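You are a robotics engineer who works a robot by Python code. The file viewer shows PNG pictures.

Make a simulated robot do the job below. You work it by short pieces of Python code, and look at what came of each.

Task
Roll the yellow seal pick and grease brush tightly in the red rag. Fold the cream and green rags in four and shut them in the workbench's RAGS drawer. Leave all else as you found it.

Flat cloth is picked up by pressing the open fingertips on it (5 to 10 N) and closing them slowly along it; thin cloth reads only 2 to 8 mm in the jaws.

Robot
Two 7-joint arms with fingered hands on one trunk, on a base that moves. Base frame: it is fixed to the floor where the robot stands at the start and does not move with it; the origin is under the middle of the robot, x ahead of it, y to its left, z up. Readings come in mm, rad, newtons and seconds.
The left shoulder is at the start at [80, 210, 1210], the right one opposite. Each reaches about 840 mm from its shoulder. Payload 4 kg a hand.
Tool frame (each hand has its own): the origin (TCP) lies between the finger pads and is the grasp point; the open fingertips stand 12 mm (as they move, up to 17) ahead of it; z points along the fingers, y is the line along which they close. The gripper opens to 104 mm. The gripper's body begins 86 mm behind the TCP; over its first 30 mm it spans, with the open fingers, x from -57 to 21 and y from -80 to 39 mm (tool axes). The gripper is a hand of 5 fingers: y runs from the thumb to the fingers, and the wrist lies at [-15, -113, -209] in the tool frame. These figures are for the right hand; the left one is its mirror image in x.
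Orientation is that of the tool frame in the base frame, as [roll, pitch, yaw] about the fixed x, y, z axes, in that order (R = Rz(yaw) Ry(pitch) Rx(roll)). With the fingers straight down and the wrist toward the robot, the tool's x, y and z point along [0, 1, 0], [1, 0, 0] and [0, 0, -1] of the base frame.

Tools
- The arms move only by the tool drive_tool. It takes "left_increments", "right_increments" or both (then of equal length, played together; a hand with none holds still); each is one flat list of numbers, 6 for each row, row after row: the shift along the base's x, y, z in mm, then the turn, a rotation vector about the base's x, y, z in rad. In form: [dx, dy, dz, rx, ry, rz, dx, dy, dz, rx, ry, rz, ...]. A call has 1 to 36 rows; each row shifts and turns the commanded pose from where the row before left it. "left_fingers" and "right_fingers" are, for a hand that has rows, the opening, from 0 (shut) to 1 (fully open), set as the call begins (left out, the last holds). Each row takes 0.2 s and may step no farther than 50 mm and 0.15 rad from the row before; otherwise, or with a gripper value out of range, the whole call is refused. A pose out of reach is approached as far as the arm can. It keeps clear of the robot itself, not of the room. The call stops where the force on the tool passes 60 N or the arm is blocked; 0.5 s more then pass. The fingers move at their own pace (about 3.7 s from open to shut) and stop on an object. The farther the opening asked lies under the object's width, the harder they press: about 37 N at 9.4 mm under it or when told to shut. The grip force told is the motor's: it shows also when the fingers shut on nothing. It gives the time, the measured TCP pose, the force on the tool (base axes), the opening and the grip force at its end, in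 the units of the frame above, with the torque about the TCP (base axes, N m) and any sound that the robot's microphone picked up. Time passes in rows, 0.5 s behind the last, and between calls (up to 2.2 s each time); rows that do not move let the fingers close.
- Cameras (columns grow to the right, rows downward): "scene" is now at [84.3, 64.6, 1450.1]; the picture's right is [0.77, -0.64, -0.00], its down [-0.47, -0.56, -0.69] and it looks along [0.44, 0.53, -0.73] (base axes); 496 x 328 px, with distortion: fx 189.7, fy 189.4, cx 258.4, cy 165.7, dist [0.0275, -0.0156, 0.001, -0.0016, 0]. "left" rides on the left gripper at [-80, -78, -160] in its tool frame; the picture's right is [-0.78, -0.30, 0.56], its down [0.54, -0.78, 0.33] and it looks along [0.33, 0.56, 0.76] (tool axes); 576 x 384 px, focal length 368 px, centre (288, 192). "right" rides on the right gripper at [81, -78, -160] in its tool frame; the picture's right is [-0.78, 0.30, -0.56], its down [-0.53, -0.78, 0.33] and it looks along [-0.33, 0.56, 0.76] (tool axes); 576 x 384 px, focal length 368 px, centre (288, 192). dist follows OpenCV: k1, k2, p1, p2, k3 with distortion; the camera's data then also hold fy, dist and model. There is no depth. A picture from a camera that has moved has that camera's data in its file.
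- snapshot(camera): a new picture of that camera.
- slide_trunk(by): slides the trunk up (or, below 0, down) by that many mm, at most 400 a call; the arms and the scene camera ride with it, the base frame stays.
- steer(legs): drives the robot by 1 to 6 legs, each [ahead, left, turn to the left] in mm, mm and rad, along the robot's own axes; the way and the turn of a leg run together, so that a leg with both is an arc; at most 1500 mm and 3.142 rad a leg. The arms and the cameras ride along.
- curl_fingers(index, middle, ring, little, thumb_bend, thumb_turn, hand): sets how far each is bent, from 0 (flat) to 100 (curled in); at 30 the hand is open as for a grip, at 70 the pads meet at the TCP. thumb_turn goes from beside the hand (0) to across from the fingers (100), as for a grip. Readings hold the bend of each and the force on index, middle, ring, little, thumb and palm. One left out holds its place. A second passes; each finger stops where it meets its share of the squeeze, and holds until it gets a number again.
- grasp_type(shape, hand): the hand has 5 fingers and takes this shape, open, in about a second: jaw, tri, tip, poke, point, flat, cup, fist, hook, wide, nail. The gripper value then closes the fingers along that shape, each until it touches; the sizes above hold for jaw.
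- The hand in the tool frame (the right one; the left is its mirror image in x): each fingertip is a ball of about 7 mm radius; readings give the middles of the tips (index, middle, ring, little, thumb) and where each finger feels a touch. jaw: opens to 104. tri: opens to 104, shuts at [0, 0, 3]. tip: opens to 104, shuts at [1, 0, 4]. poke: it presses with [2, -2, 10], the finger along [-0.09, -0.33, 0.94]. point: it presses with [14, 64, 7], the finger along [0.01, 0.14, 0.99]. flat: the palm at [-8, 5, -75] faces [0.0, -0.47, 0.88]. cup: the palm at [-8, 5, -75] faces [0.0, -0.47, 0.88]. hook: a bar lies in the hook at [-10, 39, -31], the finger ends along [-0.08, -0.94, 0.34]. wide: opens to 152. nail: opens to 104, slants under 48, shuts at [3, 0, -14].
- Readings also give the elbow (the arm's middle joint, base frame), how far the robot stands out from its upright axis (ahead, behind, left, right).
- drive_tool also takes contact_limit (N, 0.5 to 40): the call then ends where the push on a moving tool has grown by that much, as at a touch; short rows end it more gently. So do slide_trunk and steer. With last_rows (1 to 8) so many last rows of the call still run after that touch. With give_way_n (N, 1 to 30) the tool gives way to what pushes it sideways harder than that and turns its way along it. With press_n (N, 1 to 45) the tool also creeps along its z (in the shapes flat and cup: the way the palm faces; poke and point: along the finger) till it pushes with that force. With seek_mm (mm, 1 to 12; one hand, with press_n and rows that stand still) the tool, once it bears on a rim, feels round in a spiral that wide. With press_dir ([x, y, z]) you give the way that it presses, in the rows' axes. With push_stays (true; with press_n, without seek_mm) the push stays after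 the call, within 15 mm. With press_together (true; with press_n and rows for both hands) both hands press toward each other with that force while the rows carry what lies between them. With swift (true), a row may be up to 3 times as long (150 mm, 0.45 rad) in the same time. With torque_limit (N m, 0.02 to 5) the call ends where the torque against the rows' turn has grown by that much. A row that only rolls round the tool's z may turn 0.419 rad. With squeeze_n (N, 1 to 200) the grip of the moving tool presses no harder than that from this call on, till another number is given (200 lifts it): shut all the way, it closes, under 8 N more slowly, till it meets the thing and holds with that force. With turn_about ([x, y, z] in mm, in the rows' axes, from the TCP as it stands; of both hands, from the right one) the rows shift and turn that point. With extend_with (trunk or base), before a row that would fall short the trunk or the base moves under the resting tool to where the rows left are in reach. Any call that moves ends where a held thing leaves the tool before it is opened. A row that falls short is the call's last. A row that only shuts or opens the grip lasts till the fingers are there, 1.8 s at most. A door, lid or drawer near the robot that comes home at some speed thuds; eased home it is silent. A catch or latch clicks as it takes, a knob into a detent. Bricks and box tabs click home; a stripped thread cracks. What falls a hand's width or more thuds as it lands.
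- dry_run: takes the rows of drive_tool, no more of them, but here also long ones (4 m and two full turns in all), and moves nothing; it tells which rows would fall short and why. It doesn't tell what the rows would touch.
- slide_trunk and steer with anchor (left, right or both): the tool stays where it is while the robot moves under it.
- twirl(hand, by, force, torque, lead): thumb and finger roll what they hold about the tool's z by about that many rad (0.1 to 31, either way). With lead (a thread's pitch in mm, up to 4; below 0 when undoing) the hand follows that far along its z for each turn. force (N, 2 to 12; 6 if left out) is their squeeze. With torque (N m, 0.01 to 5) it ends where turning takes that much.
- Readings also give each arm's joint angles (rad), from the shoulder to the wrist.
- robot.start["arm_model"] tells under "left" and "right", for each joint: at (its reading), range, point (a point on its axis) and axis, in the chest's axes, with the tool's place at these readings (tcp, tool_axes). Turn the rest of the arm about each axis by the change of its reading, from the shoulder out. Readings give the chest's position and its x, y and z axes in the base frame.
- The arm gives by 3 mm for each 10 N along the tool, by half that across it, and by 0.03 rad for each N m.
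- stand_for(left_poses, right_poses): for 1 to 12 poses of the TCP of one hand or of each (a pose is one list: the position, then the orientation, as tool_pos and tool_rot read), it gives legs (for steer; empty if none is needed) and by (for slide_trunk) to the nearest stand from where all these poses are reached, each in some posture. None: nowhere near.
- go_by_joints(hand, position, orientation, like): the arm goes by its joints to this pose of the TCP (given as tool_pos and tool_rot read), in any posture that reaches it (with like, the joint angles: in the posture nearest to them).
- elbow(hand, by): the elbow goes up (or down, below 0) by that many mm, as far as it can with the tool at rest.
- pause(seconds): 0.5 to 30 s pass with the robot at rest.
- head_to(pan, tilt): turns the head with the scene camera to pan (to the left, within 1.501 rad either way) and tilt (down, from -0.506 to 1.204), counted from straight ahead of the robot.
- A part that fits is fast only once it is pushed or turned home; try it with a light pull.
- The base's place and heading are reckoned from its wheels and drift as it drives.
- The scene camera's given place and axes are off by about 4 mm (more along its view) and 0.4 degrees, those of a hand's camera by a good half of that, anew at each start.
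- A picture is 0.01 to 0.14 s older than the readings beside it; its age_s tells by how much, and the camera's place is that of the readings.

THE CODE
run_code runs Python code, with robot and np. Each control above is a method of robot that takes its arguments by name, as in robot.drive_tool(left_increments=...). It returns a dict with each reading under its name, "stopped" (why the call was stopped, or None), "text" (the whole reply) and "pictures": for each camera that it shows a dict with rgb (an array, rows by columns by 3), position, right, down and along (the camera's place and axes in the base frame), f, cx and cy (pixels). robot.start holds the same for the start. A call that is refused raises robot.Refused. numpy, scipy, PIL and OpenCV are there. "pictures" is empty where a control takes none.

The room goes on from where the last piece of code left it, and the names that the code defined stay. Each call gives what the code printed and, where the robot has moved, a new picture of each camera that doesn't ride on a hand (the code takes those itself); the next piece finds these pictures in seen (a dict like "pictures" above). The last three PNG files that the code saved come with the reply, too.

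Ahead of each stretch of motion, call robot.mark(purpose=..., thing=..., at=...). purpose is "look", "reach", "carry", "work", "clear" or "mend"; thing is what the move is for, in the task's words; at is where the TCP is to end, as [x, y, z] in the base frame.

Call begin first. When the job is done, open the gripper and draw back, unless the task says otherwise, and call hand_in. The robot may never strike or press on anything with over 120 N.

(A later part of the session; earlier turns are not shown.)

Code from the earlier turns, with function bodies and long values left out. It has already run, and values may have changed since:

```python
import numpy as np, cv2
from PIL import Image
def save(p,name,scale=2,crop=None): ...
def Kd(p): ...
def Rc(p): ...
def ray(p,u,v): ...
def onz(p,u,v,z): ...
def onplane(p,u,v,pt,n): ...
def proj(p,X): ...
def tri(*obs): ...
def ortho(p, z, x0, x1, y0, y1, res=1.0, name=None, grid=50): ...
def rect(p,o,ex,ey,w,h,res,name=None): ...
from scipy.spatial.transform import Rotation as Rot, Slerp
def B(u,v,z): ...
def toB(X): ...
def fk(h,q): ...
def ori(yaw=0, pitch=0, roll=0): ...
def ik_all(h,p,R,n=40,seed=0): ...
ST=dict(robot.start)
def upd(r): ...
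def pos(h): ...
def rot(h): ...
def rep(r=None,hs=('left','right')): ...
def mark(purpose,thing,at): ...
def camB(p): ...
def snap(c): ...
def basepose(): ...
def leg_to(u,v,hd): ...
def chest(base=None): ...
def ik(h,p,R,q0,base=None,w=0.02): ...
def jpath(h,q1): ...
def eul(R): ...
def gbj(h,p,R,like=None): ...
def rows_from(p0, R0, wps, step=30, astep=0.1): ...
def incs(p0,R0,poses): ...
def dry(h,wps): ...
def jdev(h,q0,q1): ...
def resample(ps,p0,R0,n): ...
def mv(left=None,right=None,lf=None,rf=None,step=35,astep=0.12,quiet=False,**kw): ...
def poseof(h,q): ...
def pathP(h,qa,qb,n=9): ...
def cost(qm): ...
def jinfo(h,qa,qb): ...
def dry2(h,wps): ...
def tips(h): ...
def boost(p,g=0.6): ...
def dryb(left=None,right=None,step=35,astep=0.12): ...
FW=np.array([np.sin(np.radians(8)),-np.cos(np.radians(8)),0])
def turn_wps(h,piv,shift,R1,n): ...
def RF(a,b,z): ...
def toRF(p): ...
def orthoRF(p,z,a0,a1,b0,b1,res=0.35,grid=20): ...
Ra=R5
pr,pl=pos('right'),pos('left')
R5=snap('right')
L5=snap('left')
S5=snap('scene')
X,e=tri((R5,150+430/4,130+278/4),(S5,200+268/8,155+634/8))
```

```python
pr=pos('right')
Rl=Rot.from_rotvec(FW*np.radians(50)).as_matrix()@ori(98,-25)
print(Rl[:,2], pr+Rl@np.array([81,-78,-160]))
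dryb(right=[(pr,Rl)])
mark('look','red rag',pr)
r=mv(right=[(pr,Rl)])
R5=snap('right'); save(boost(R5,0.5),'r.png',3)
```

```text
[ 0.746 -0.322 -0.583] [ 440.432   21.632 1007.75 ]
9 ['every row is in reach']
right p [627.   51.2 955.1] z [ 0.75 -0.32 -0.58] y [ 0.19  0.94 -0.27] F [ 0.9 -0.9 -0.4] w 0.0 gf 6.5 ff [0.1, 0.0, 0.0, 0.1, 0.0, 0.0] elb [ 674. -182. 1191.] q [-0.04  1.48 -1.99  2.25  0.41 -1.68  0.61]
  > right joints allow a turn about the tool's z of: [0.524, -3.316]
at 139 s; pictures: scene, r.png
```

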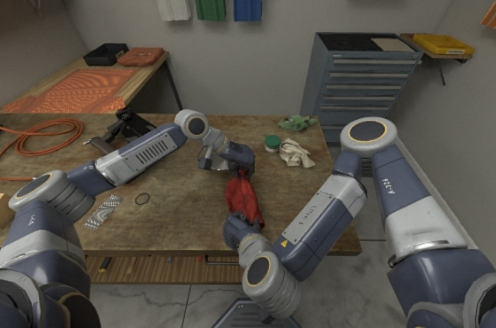

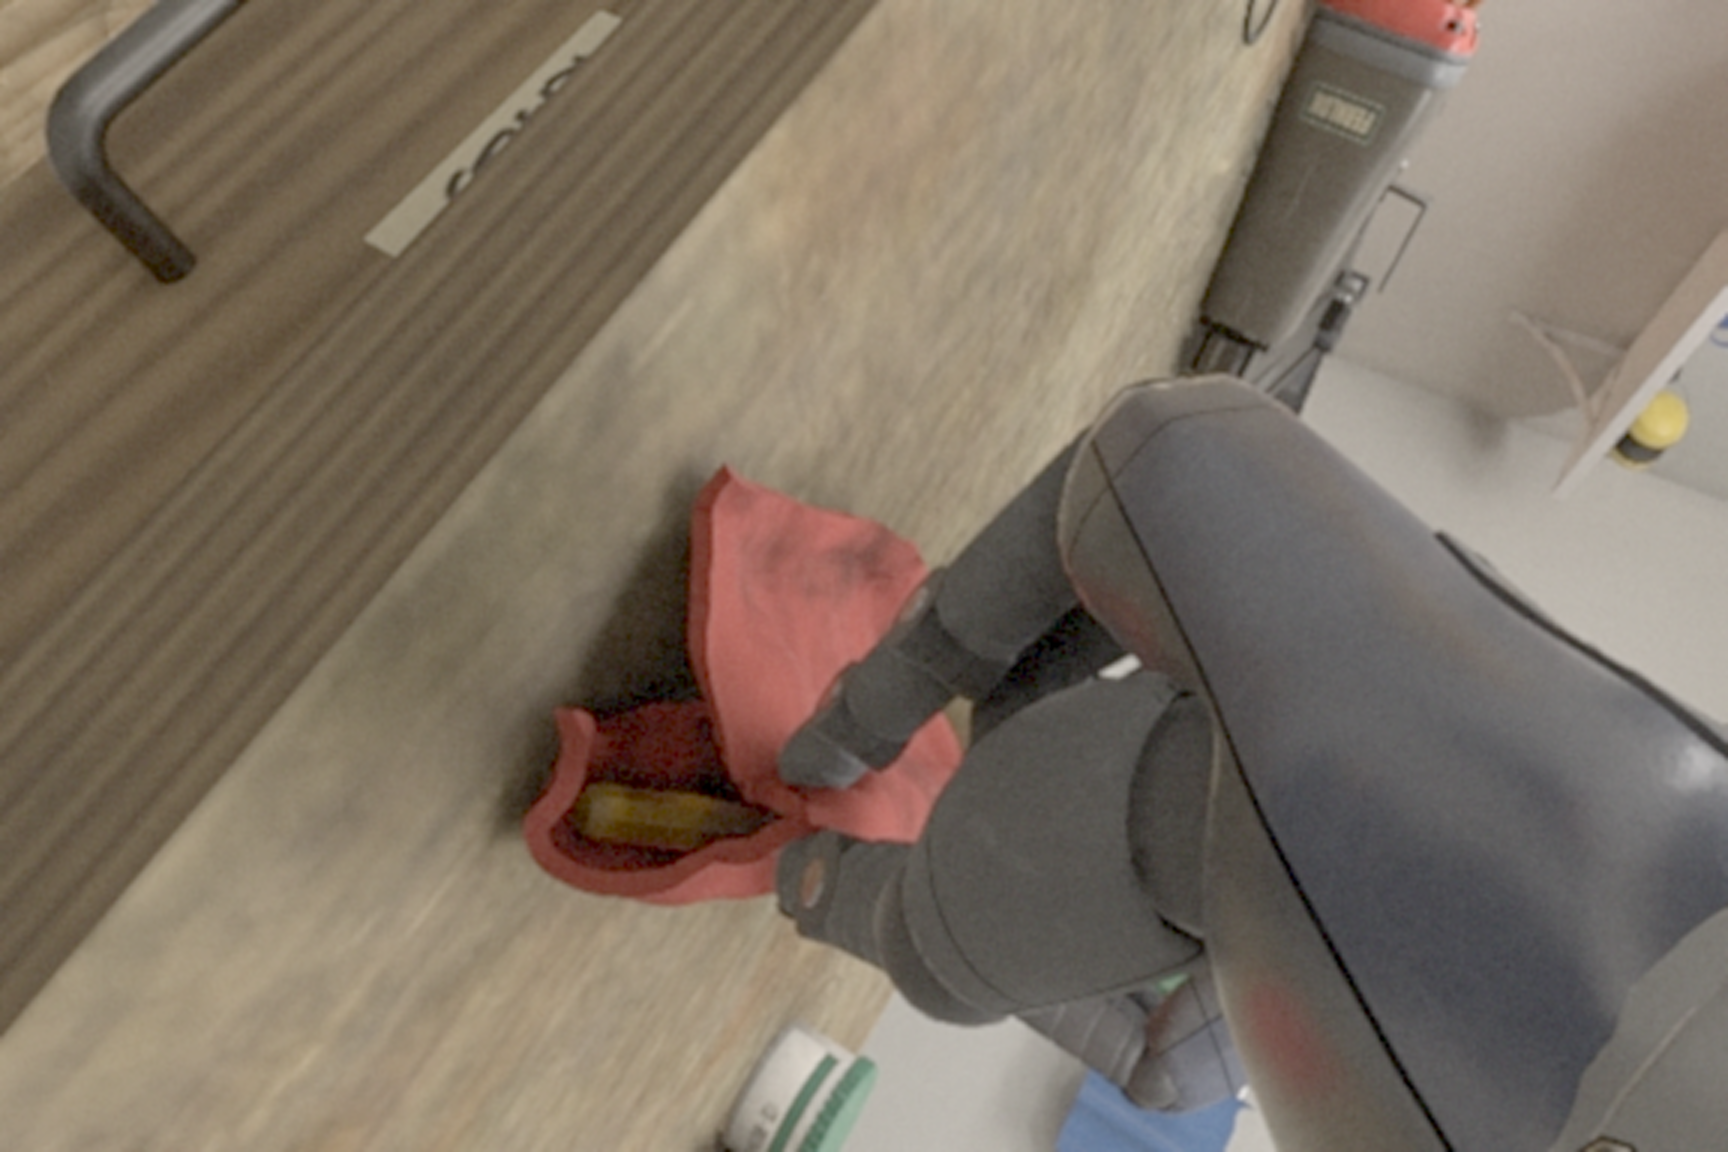

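```python
ims=[snap('right') for _ in range(6)]
def avg(ims):
    q=dict(ims[0]); q['rgb']=np.mean([i['rgb'].astype(float) for i in ims],0); return q
Rlab=avg(ims)
def upright(p,tgt,fov=30,size=900,g=0.5,gain=1.0):
    o=np.array(p['position']); d=np.array(tgt,float)-o; d/=np.linalg.norm(d)
    r_=np.cross(d,[0,0,1.]); r_/=np.linalg.norm(r_); dn=np.cross(d,r_)
    t=np.tan(np.radians(fov/2)); A,Bq=np.meshgrid(np.linspace(-t,t,size),np.linspace(-t,t,size))
    X=o+300*(d+A.reshape(-1,1)*r_+Bq.reshape(-1,1)*dn)
    uv=proj(p,X).astype(np.float32)
    im=cv2.remap(np.ascontiguousarray(p['rgb']).astype(np.float32),uv[:,0].reshape(A.shape),uv[:,1].reshape(A.shape),cv2.INTER_CUBIC)
    return (255*np.clip(gain*im/255.,0,1)**g).astype(np.uint8)
Image.fromarray(upright(Rlab,RF(650,-30,915),28,g=0.45,gain=2.5)).save('a.png')
q=dict(Rlab); q['rgb']=Rlab['rgb'].astype(np.uint8)
rect(q,(590,280,910),(0,-1,0),(0,0,-1),280,160,0.25,'b.png')
S5=snap('scene'); save(boost(S5),'s.png',8,(200,155,320,250))
```

```text
at 139 s; pictures: a.png, b.png, s.png
```

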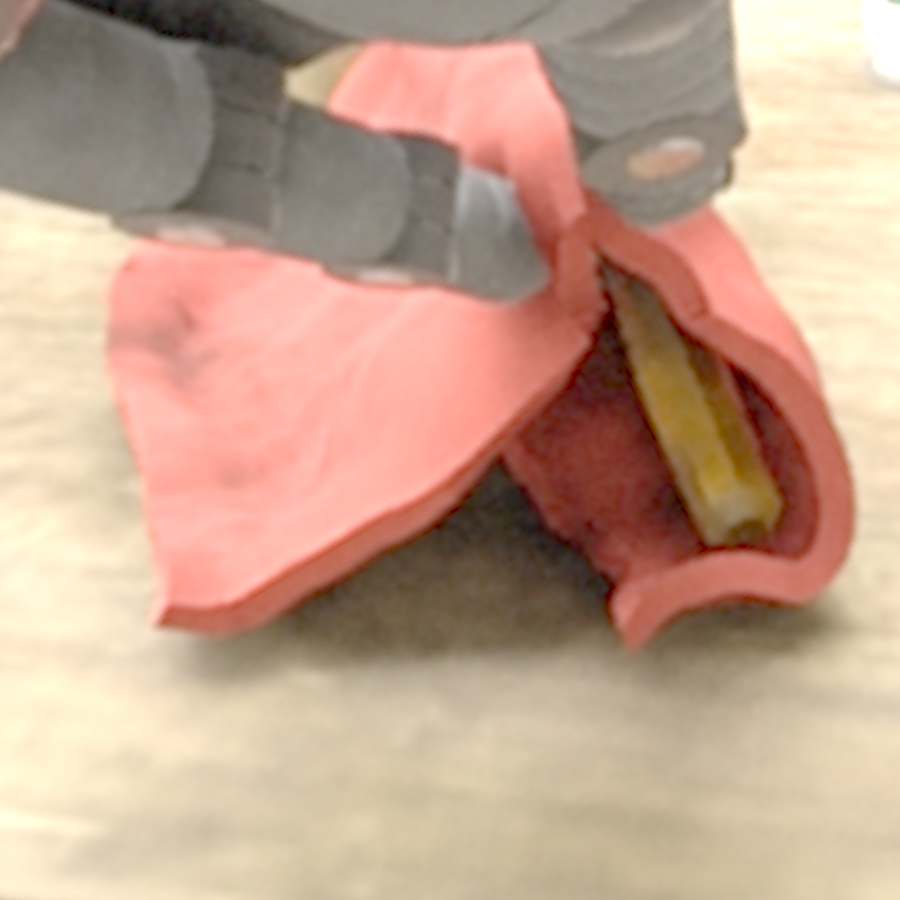

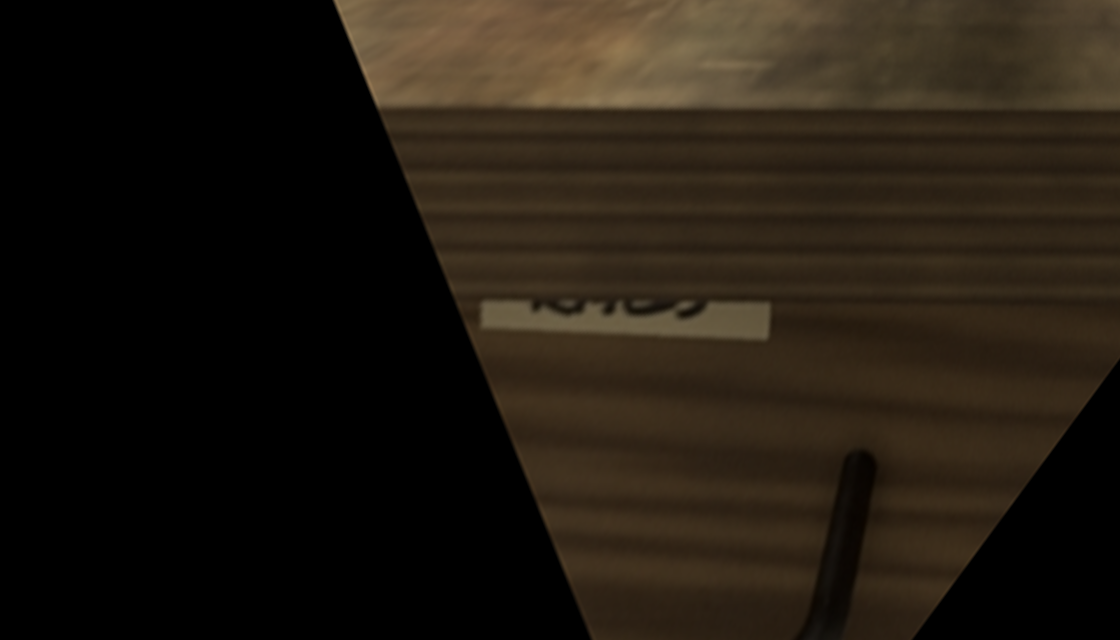

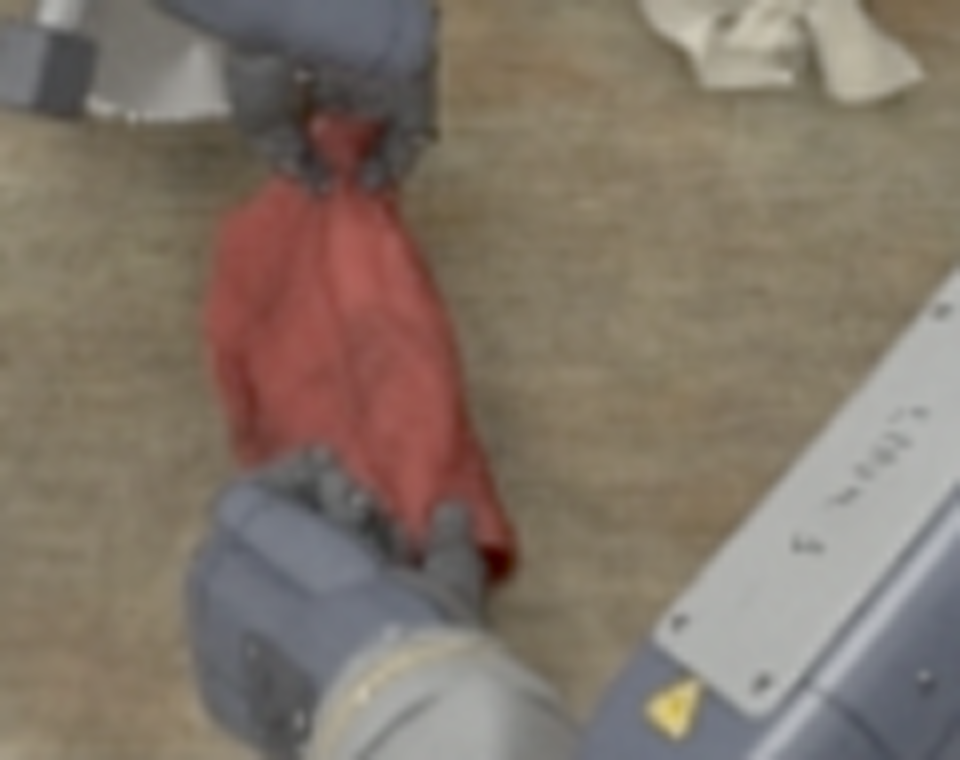

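```python
Rl2=Rot.from_rotvec(FW*np.radians(35)).as_matrix()@ori(98,-15)
mark('mend','red rag',RF(630,-37,925))
r=mv(right=[(RF(632,-37,925),Rl2,5)])
r=mv(right=[(None,None,3),(RF(600,-40,945),Rl2,4)],rf=24/104)
R5=avg([snap('right') for _ in range(5)]); S5=snap('scene'); L5=snap('left')
Image.fromarray(upright(R5,RF(670,-30,915),36,g=0.5,gain=1.6)).save('a.png'); save(boost(S5),'s.png',8,(200,155,320,250)); save(L5,'l.png',2)
```

```text
right p [630.7  50.4 925.4] z [ 0.58 -0.18 -0.79] y [ 0.02  0.98 -0.21] F [0.3 0.1 1.4] w 0.0 gf 10.5 ff [0.0, 0.1, 0.0, 0.1, 0.2, 0.0] elb [ 658. -275. 1201.] q [ 0.28  1.51 -1.98  2.23  0.51 -1.17  0.45]
  > right joints allow a turn about the tool's z of: [1.92, -3.84]
right p [599.5  44.3 945.2] z [ 0.59 -0.17 -0.79] y [ 0.01  0.98 -0.21] F [-0.1 -0.9 -1.3] w 26.4 gf 0.1 ff [0.0, 0.1, 0.0, 0.0, 0.0, 0.1] elb [ 660. -266. 1202.] q [ 0.25  1.52 -1.93  2.34  0.54 -1.29  0.49]
  > right joints allow a turn about the tool's z of: [0.873, -4.014]
at 143 s; pictures: scene, a.png, s.png, l.png
```

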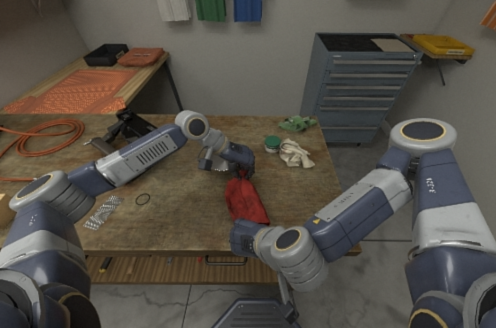

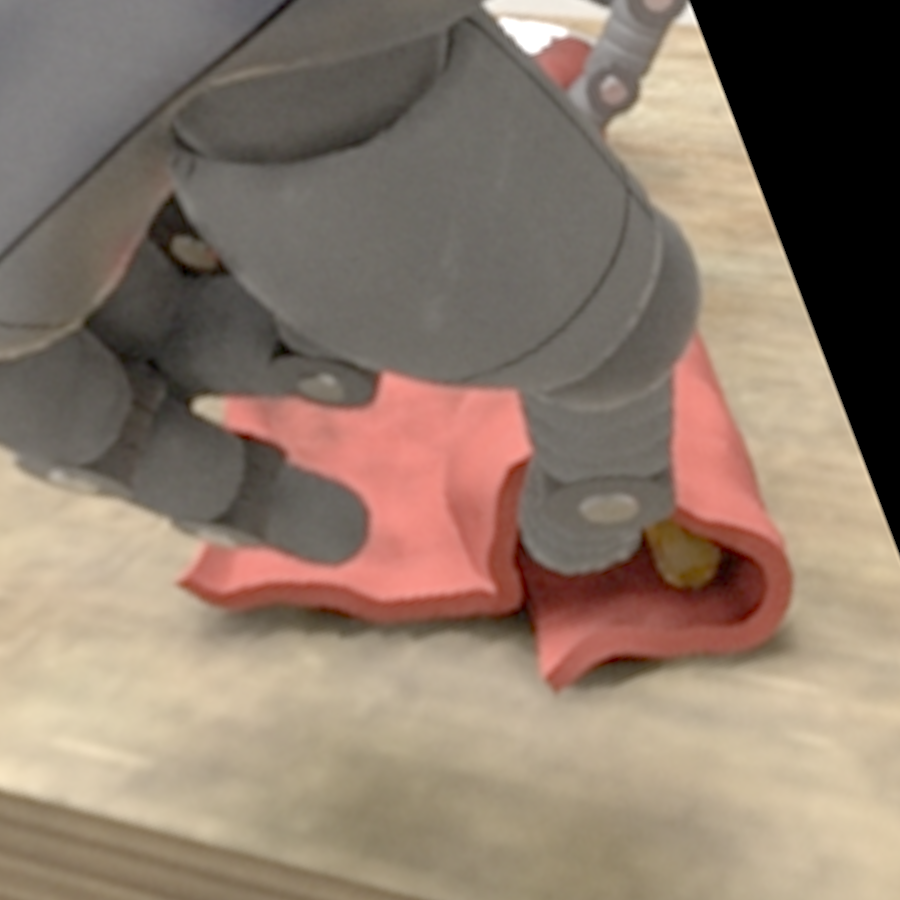

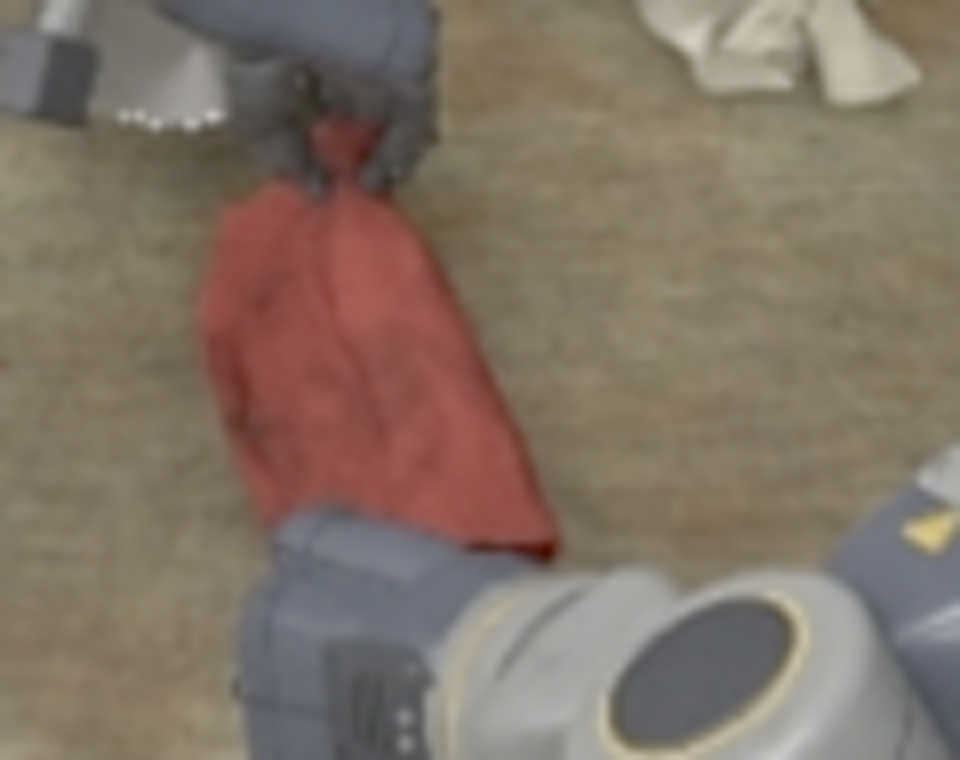

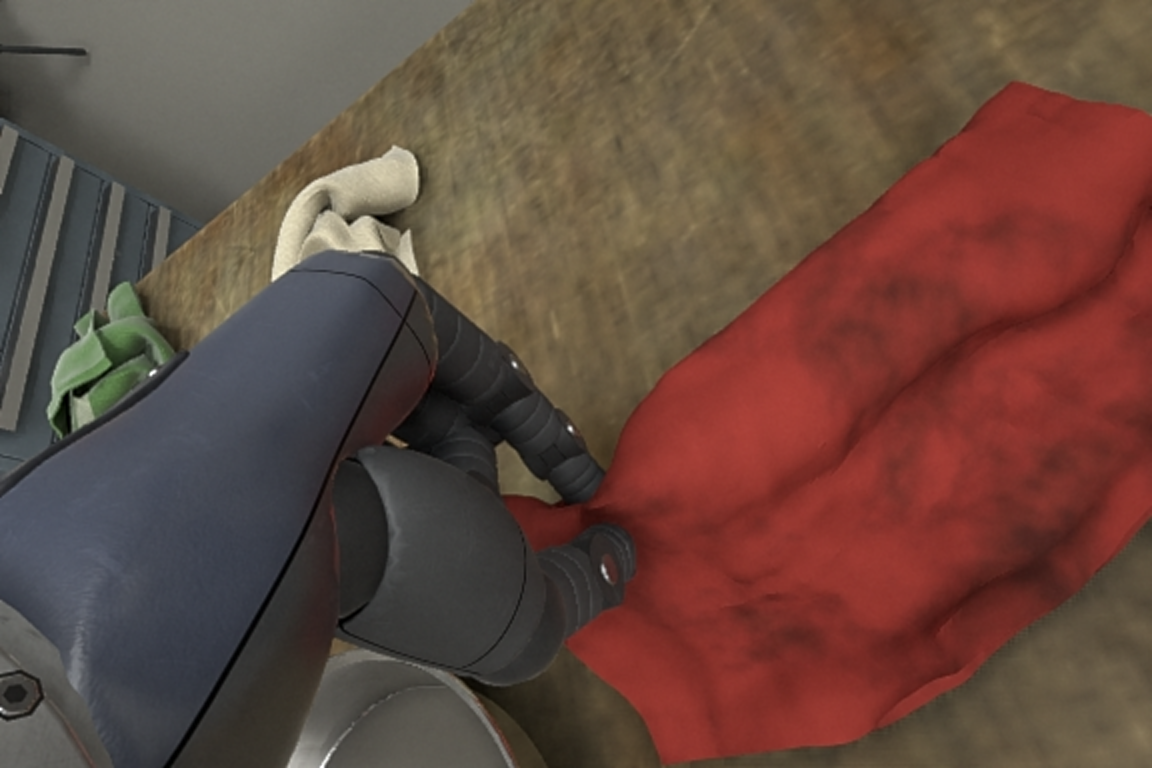

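```python
def u8(p):
    q=dict(p); q['rgb']=np.clip(p['rgb'],0,255).astype(np.uint8); return q
Image.fromarray(np.hstack([orthoRF(boost(u8(R5),0.55),904,590,720,-120,40,res=0.2,grid=10),orthoRF(boost(L5,0.7),912,590,720,-120,40,res=0.2,grid=10)])).save('a.png')
print(toRF(R5['position']))
```

```text
[ 433.98   -74.813 1042.   ]
at 143 s; pictures: a.png
```

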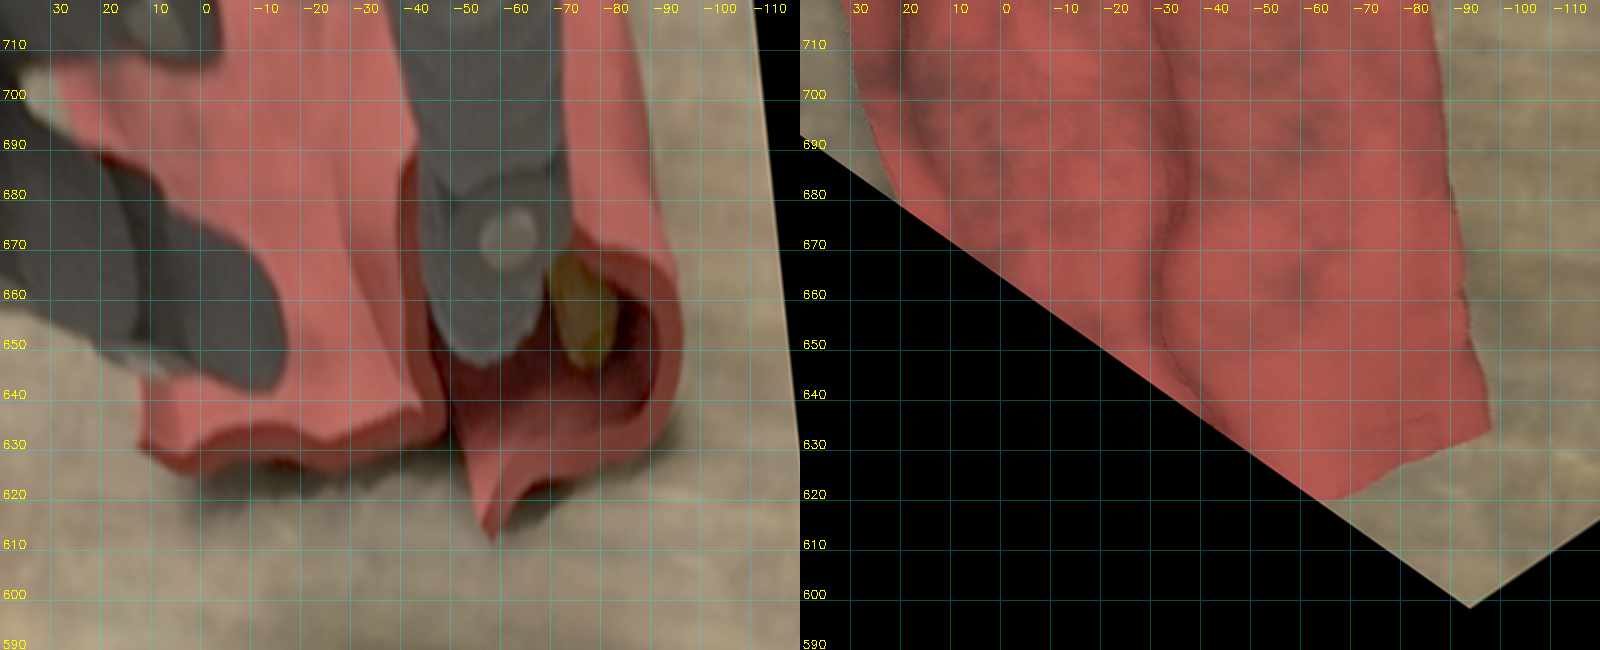

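```python
mark('mend','red rag',RF(788,-36,921))
r=mv(left=[(RF(788,-36,921),ori(-82),5)])
mark('clear','red rag',RF(800,30,965))
r=mv(left=[(None,None,4),(RF(788,-34,950),None,3),(RF(800,30,965),None,3)],lf=30/104)
R5=avg([snap('right') for _ in range(5)]); S5=snap('scene'); L5=snap('left')
Image.fromarray(upright(R5,RF(670,-40,915),36,g=0.5,gain=1.6)).save('r.png'); save(L5,'l.png',2)
Image.fromarray(np.hstack([orthoRF(L5,910,590,850,-130,90),orthoRF(S5,910,590,850,-130,90)])).save('a.png')
```

```text
left p [785.9  73.6 923.3] z [ 0.  0. -1.] y [ 0.15 -0.99 -0.  ] F [-0.3  0.8  5.4] w 13.6 gf 14.2 ff [0.0, 0.1, 0.0, 0.0, 0.0, 0.1] elb [ 593.  419. 1103.] q [ 0.6   1.21 -1.44  1.47  1.58 -1.12 -0.68]
  > left joints allow a turn about the tool's z of: [2.269, -3.491]
left p [787.3 141.3 962.9] z [ 0. -0. -1.] y [ 0.14 -0.99  0.  ] F [0.3 2.6 1.3] w 30.8 gf 0.0 ff [0.1, 0.0, 0.0, 0.1, 0.1, 0.1] elb [ 566.  455. 1116.] q [ 0.76  1.26 -1.36  1.5   1.68 -1.27 -0.78]
  > left joints allow a turn about the tool's z of: [2.269, -3.491]
at 149 s; pictures: scene, r.png, l.png, a.png
```

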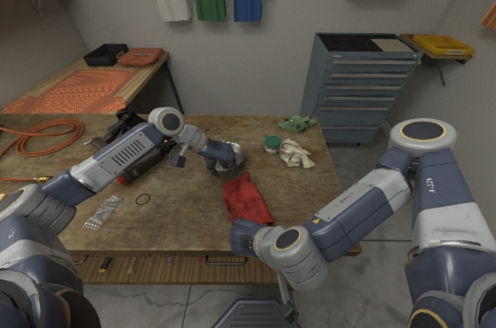

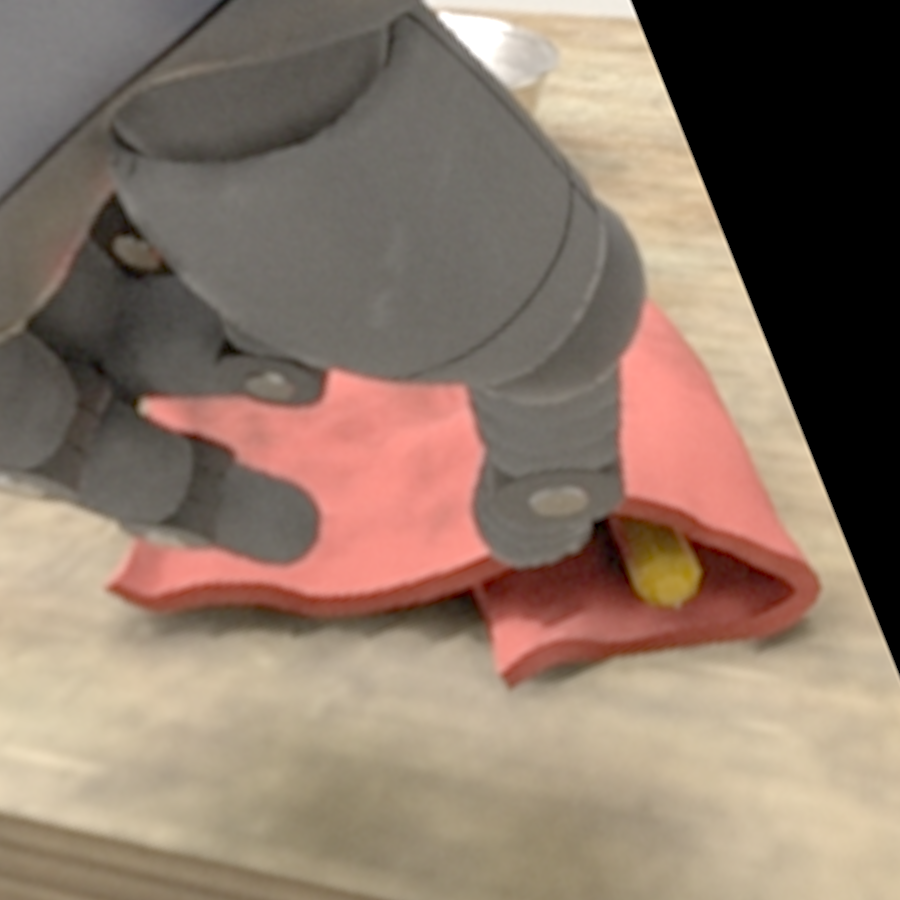

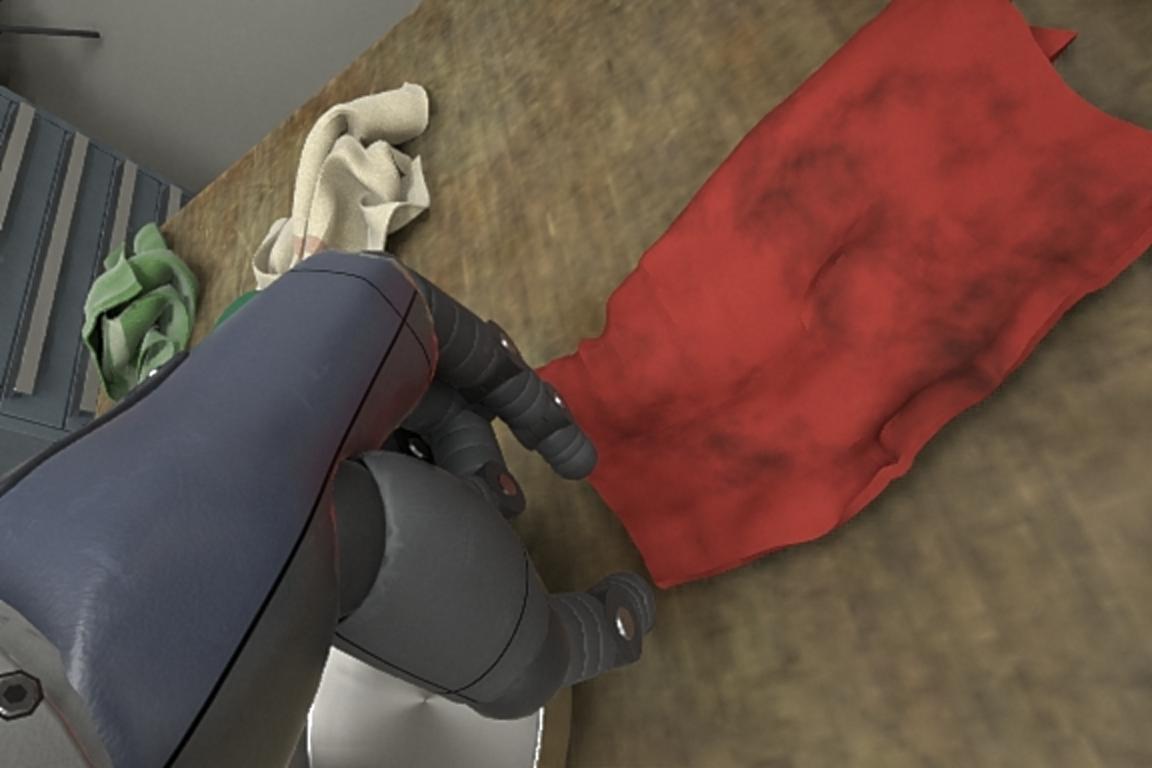

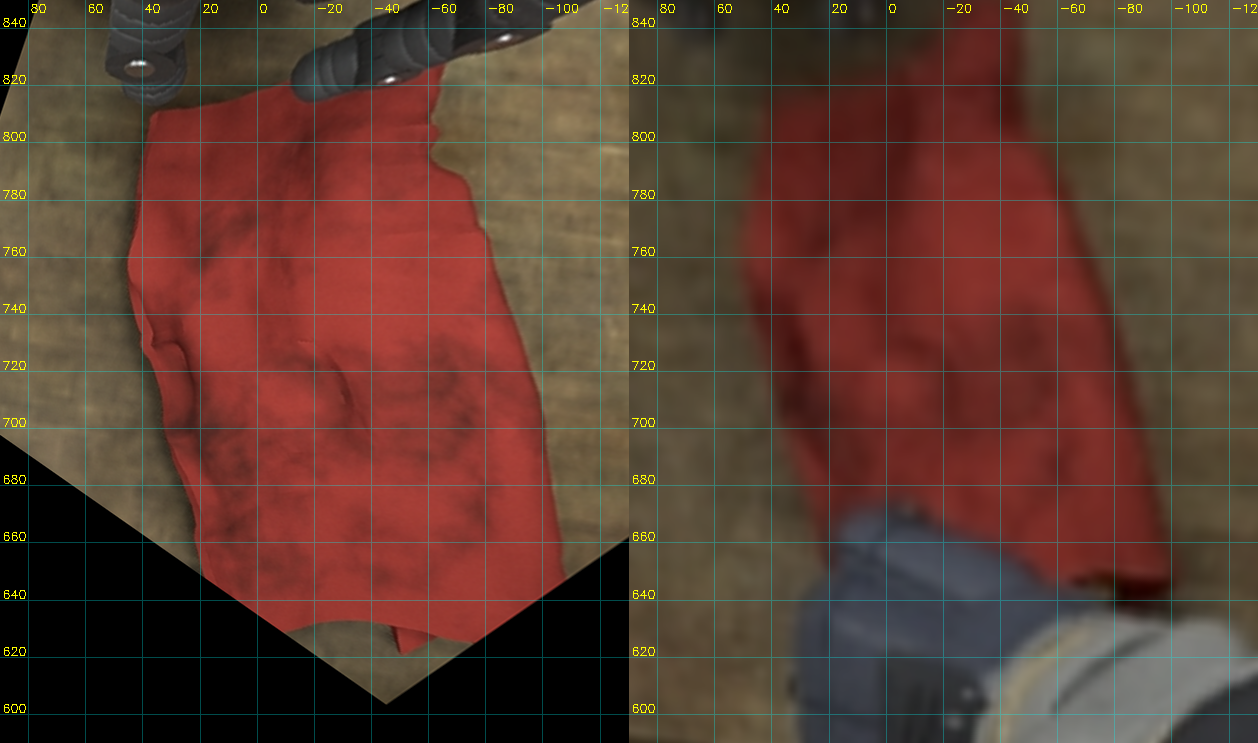

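```python
mark('mend','red rag',RF(641,-4,913))
r=mv(right=[(RF(625,-15,945),ori(100),5),(RF(641,-4,928),ori(100),3),(RF(641,-4,913),None,4)],left=[(RF(800,24,950),ori(-80),5),(RF(799,24,928),None,3),(RF(799,24,913),None,4)],lf=27/104,rf=27/104)
r=mv(right=[(None,None,8)],left=[(None,None,8)],press_n=6,lf=0,rf=0,squeeze_n=12)
pr,pl=toRF(pos('right')),toRF(pos('left'))
mark('mend','red rag',RF(642,-70,985))
r=mv(right=[(RF(640,-8,930),None,2),(RF(640,-35,965),None,3),(RF(645,-80,988),None,3)],left=[(RF(801,20,930),None,2),(RF(803,-8,965),None,3),(RF(810,-52,988),None,3)])
R5=snap('right'); S5=snap('scene'); L5=snap('left')
save(boost(R5,0.7),'r.png',2); save(L5,'l.png',2)
```

```text
left p [788.2 134.5 914.2] z [-0. -0. -1.] y [ 0.18 -0.98  0.  ] F [1.3 1.2 3.9] w 26.8 gf 0.1 ff [0.1, 0.0, 0.0, 0.0, 0.1, 0.0] elb [ 559.  449. 1092.] q [ 0.76  1.17 -1.44  1.48  1.61 -1.17 -0.8 ]
right p [635.7  85.3 914.2] z [-0. -0. -1.] y [-0.17  0.98 -0.  ] F [ 0.1 -0.5  4.5] w 28.6 gf 0.0 ff [0.0, 0.0, 0.1, 0.1, 0.0, 0.1] elb [ 637. -317. 1181.] q [ 0.43  1.45 -1.81  1.8   1.69 -0.78 -0.49]
  > left joints allow a turn about the tool's z of: [2.269, -3.316]
  > right joints allow a turn about the tool's z of: [2.967, -2.793]
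left p [788.5 133.4 914.9] z [-0. -0. -1.] y [ 0.18 -0.98  0.  ] F [2.4 0.6 6.1] w 0.0 gf 11.9 ff [0.0, 0.0, 0.0, 0.0, 0.1, 0.1] elb [ 559.  449. 1092.] q [ 0.76  1.17 -1.44  1.48  1.61 -1.18 -0.79]
right p [635.7  85.  914.3] z [-0.   -0.01 -1.  ] y [-0.17  0.98 -0.01] F [-0.1 -0.8  6. ] w 0.0 gf 12.5 ff [0.0, 0.1, 0.0, 0.0, 0.0, 0.0] elb [ 637. -317. 1181.] q [ 0.43  1.45 -1.8   1.8   1.69 -0.78 -0.49]
  > left joints allow a turn about the tool's z of: [2.269, -3.316]
  > right joints allow a turn about the tool's z of: [2.967, -2.793]
left p [809.4  62.2 986. ] z [ 0.  0. -1.] y [ 0.17 -0.98 -0.  ] F [-0.4  0.9 -0.3] w 0.0 gf 12.3 ff [0.1, 0.1, 0.0, 0.0, 0.1, 0.0] elb [ 616.  406. 1137.] q [ 0.52  1.34 -1.34  1.4   1.65 -1.21 -0.6 ]
right p [649.3   9.9 986.8] z [-0. -0. -1.] y [-0.17  0.98 -0.  ] F [ 0.8 -0.2  1.8] w 0.0 gf 11.7 ff [0.0, 0.1, 0.0, 0.1, 0.0, 0.0] elb [ 590. -385. 1206.] q [ 0.7   1.55 -1.61  1.9   1.92 -1.01 -0.66]
  > left joints allow a turn about the tool's z of: [1.571, -3.665]
  > right joints allow a turn about the tool's z of: [0.524, -2.793]
at 158 s; pictures: scene, r.png, l.png
```

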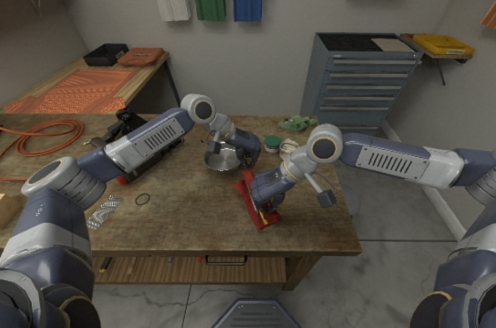

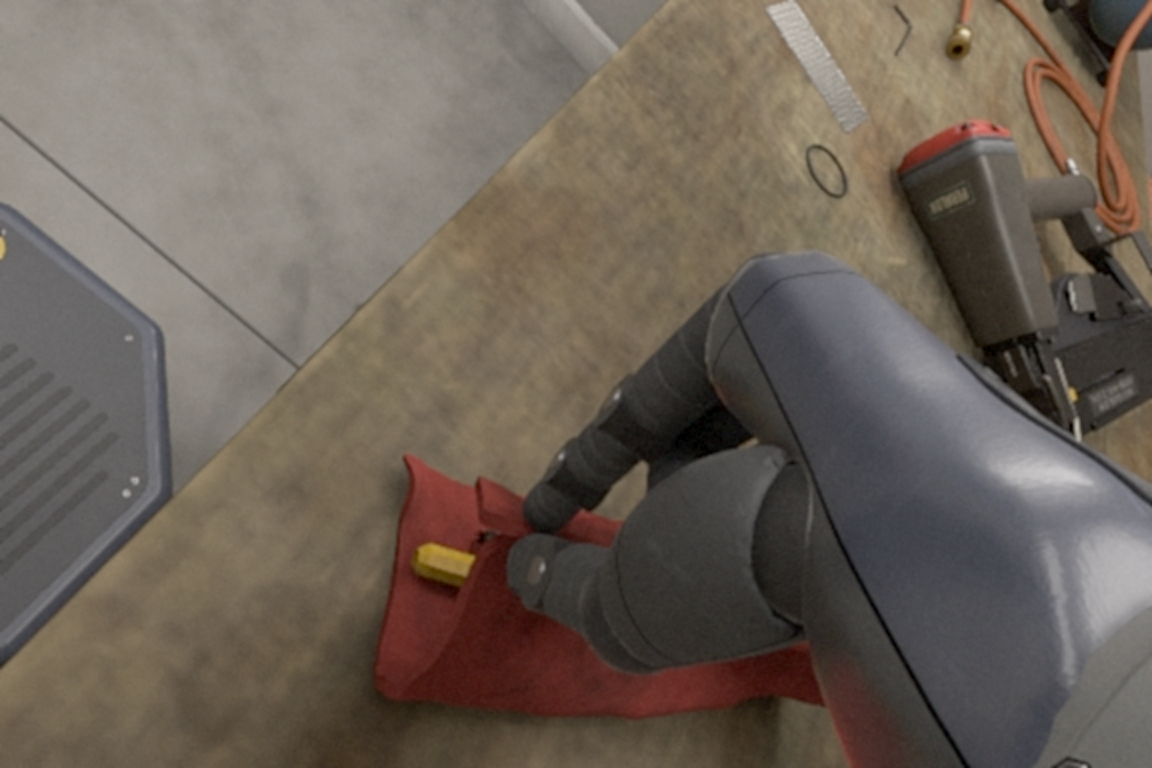

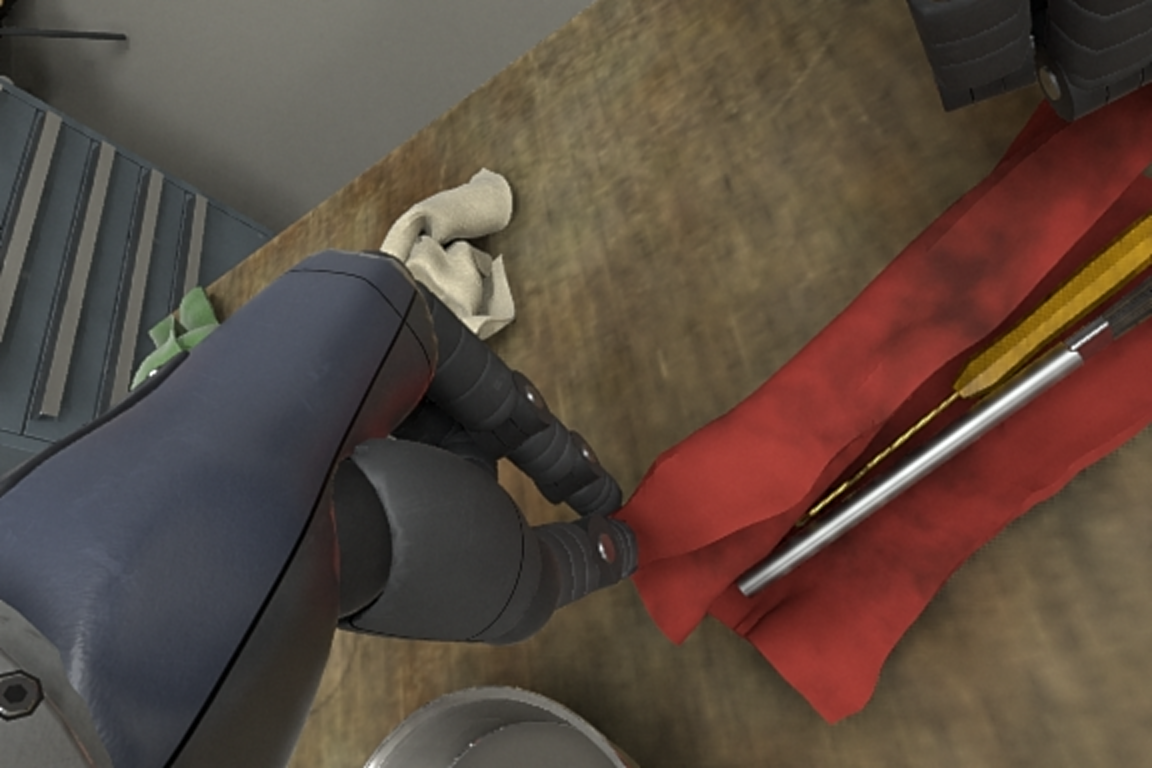

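```python
L5=snap('left');R5=snap('right');S5=snap('scene')
for h in('left','right'):
    print(h,pos(h).round(1),toRF(pos(h)).round(1),ST[h]['opening'] if h in ST and 'opening' in ST[h] else '')
print(ST.keys())
save(L5,'a.png',2);save(R5,'b.png',2);save(S5,'c.png',3)
```

```text
left [809.4  62.2 986. ] [810.2 -51.1 986. ] 
right [649.3   9.9 986.8] [644.4 -80.6 986.8] 
dict_keys(['stopped', 'text', 't', 'left_tool_pos', 'left_tool_rot', 'left_contact_force', 'left_moment', 'left_gripper_width', 'left_finger_force', 'left_shape', 'left_bend', 'left_finger forces', 'left_fingertips', 'left_joint angles', 'left_elbow', 'right_tool_pos', 'right_tool_rot', 'right_contact_force', 'right_moment', 'right_gripper_width', 'right_finger_force', 'right_shape', 'right_bend', 'right_finger forces', 'right_fingertips', 'right_joint angles', 'right_elbow', 'trunk travel left (down, up)', 'robot x, y, heading', 'stands out', 'chest position', 'chest axes', 'head pan, tilt', 'pictures', 'arm_model', "left joints allow a turn about the tool's z of", 'left_mean force', 'right_mean force', 'left_touch', 'stopped in row 6 (left hand)', "right joints allow a turn about the tool's z of", 'stopped in row 8 (left hand)', 'right_touch', 'stopped in row 7 (right hand)', 'right_still pressing with'])
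at 158 s; pictures: a.png, b.png, c.png
```

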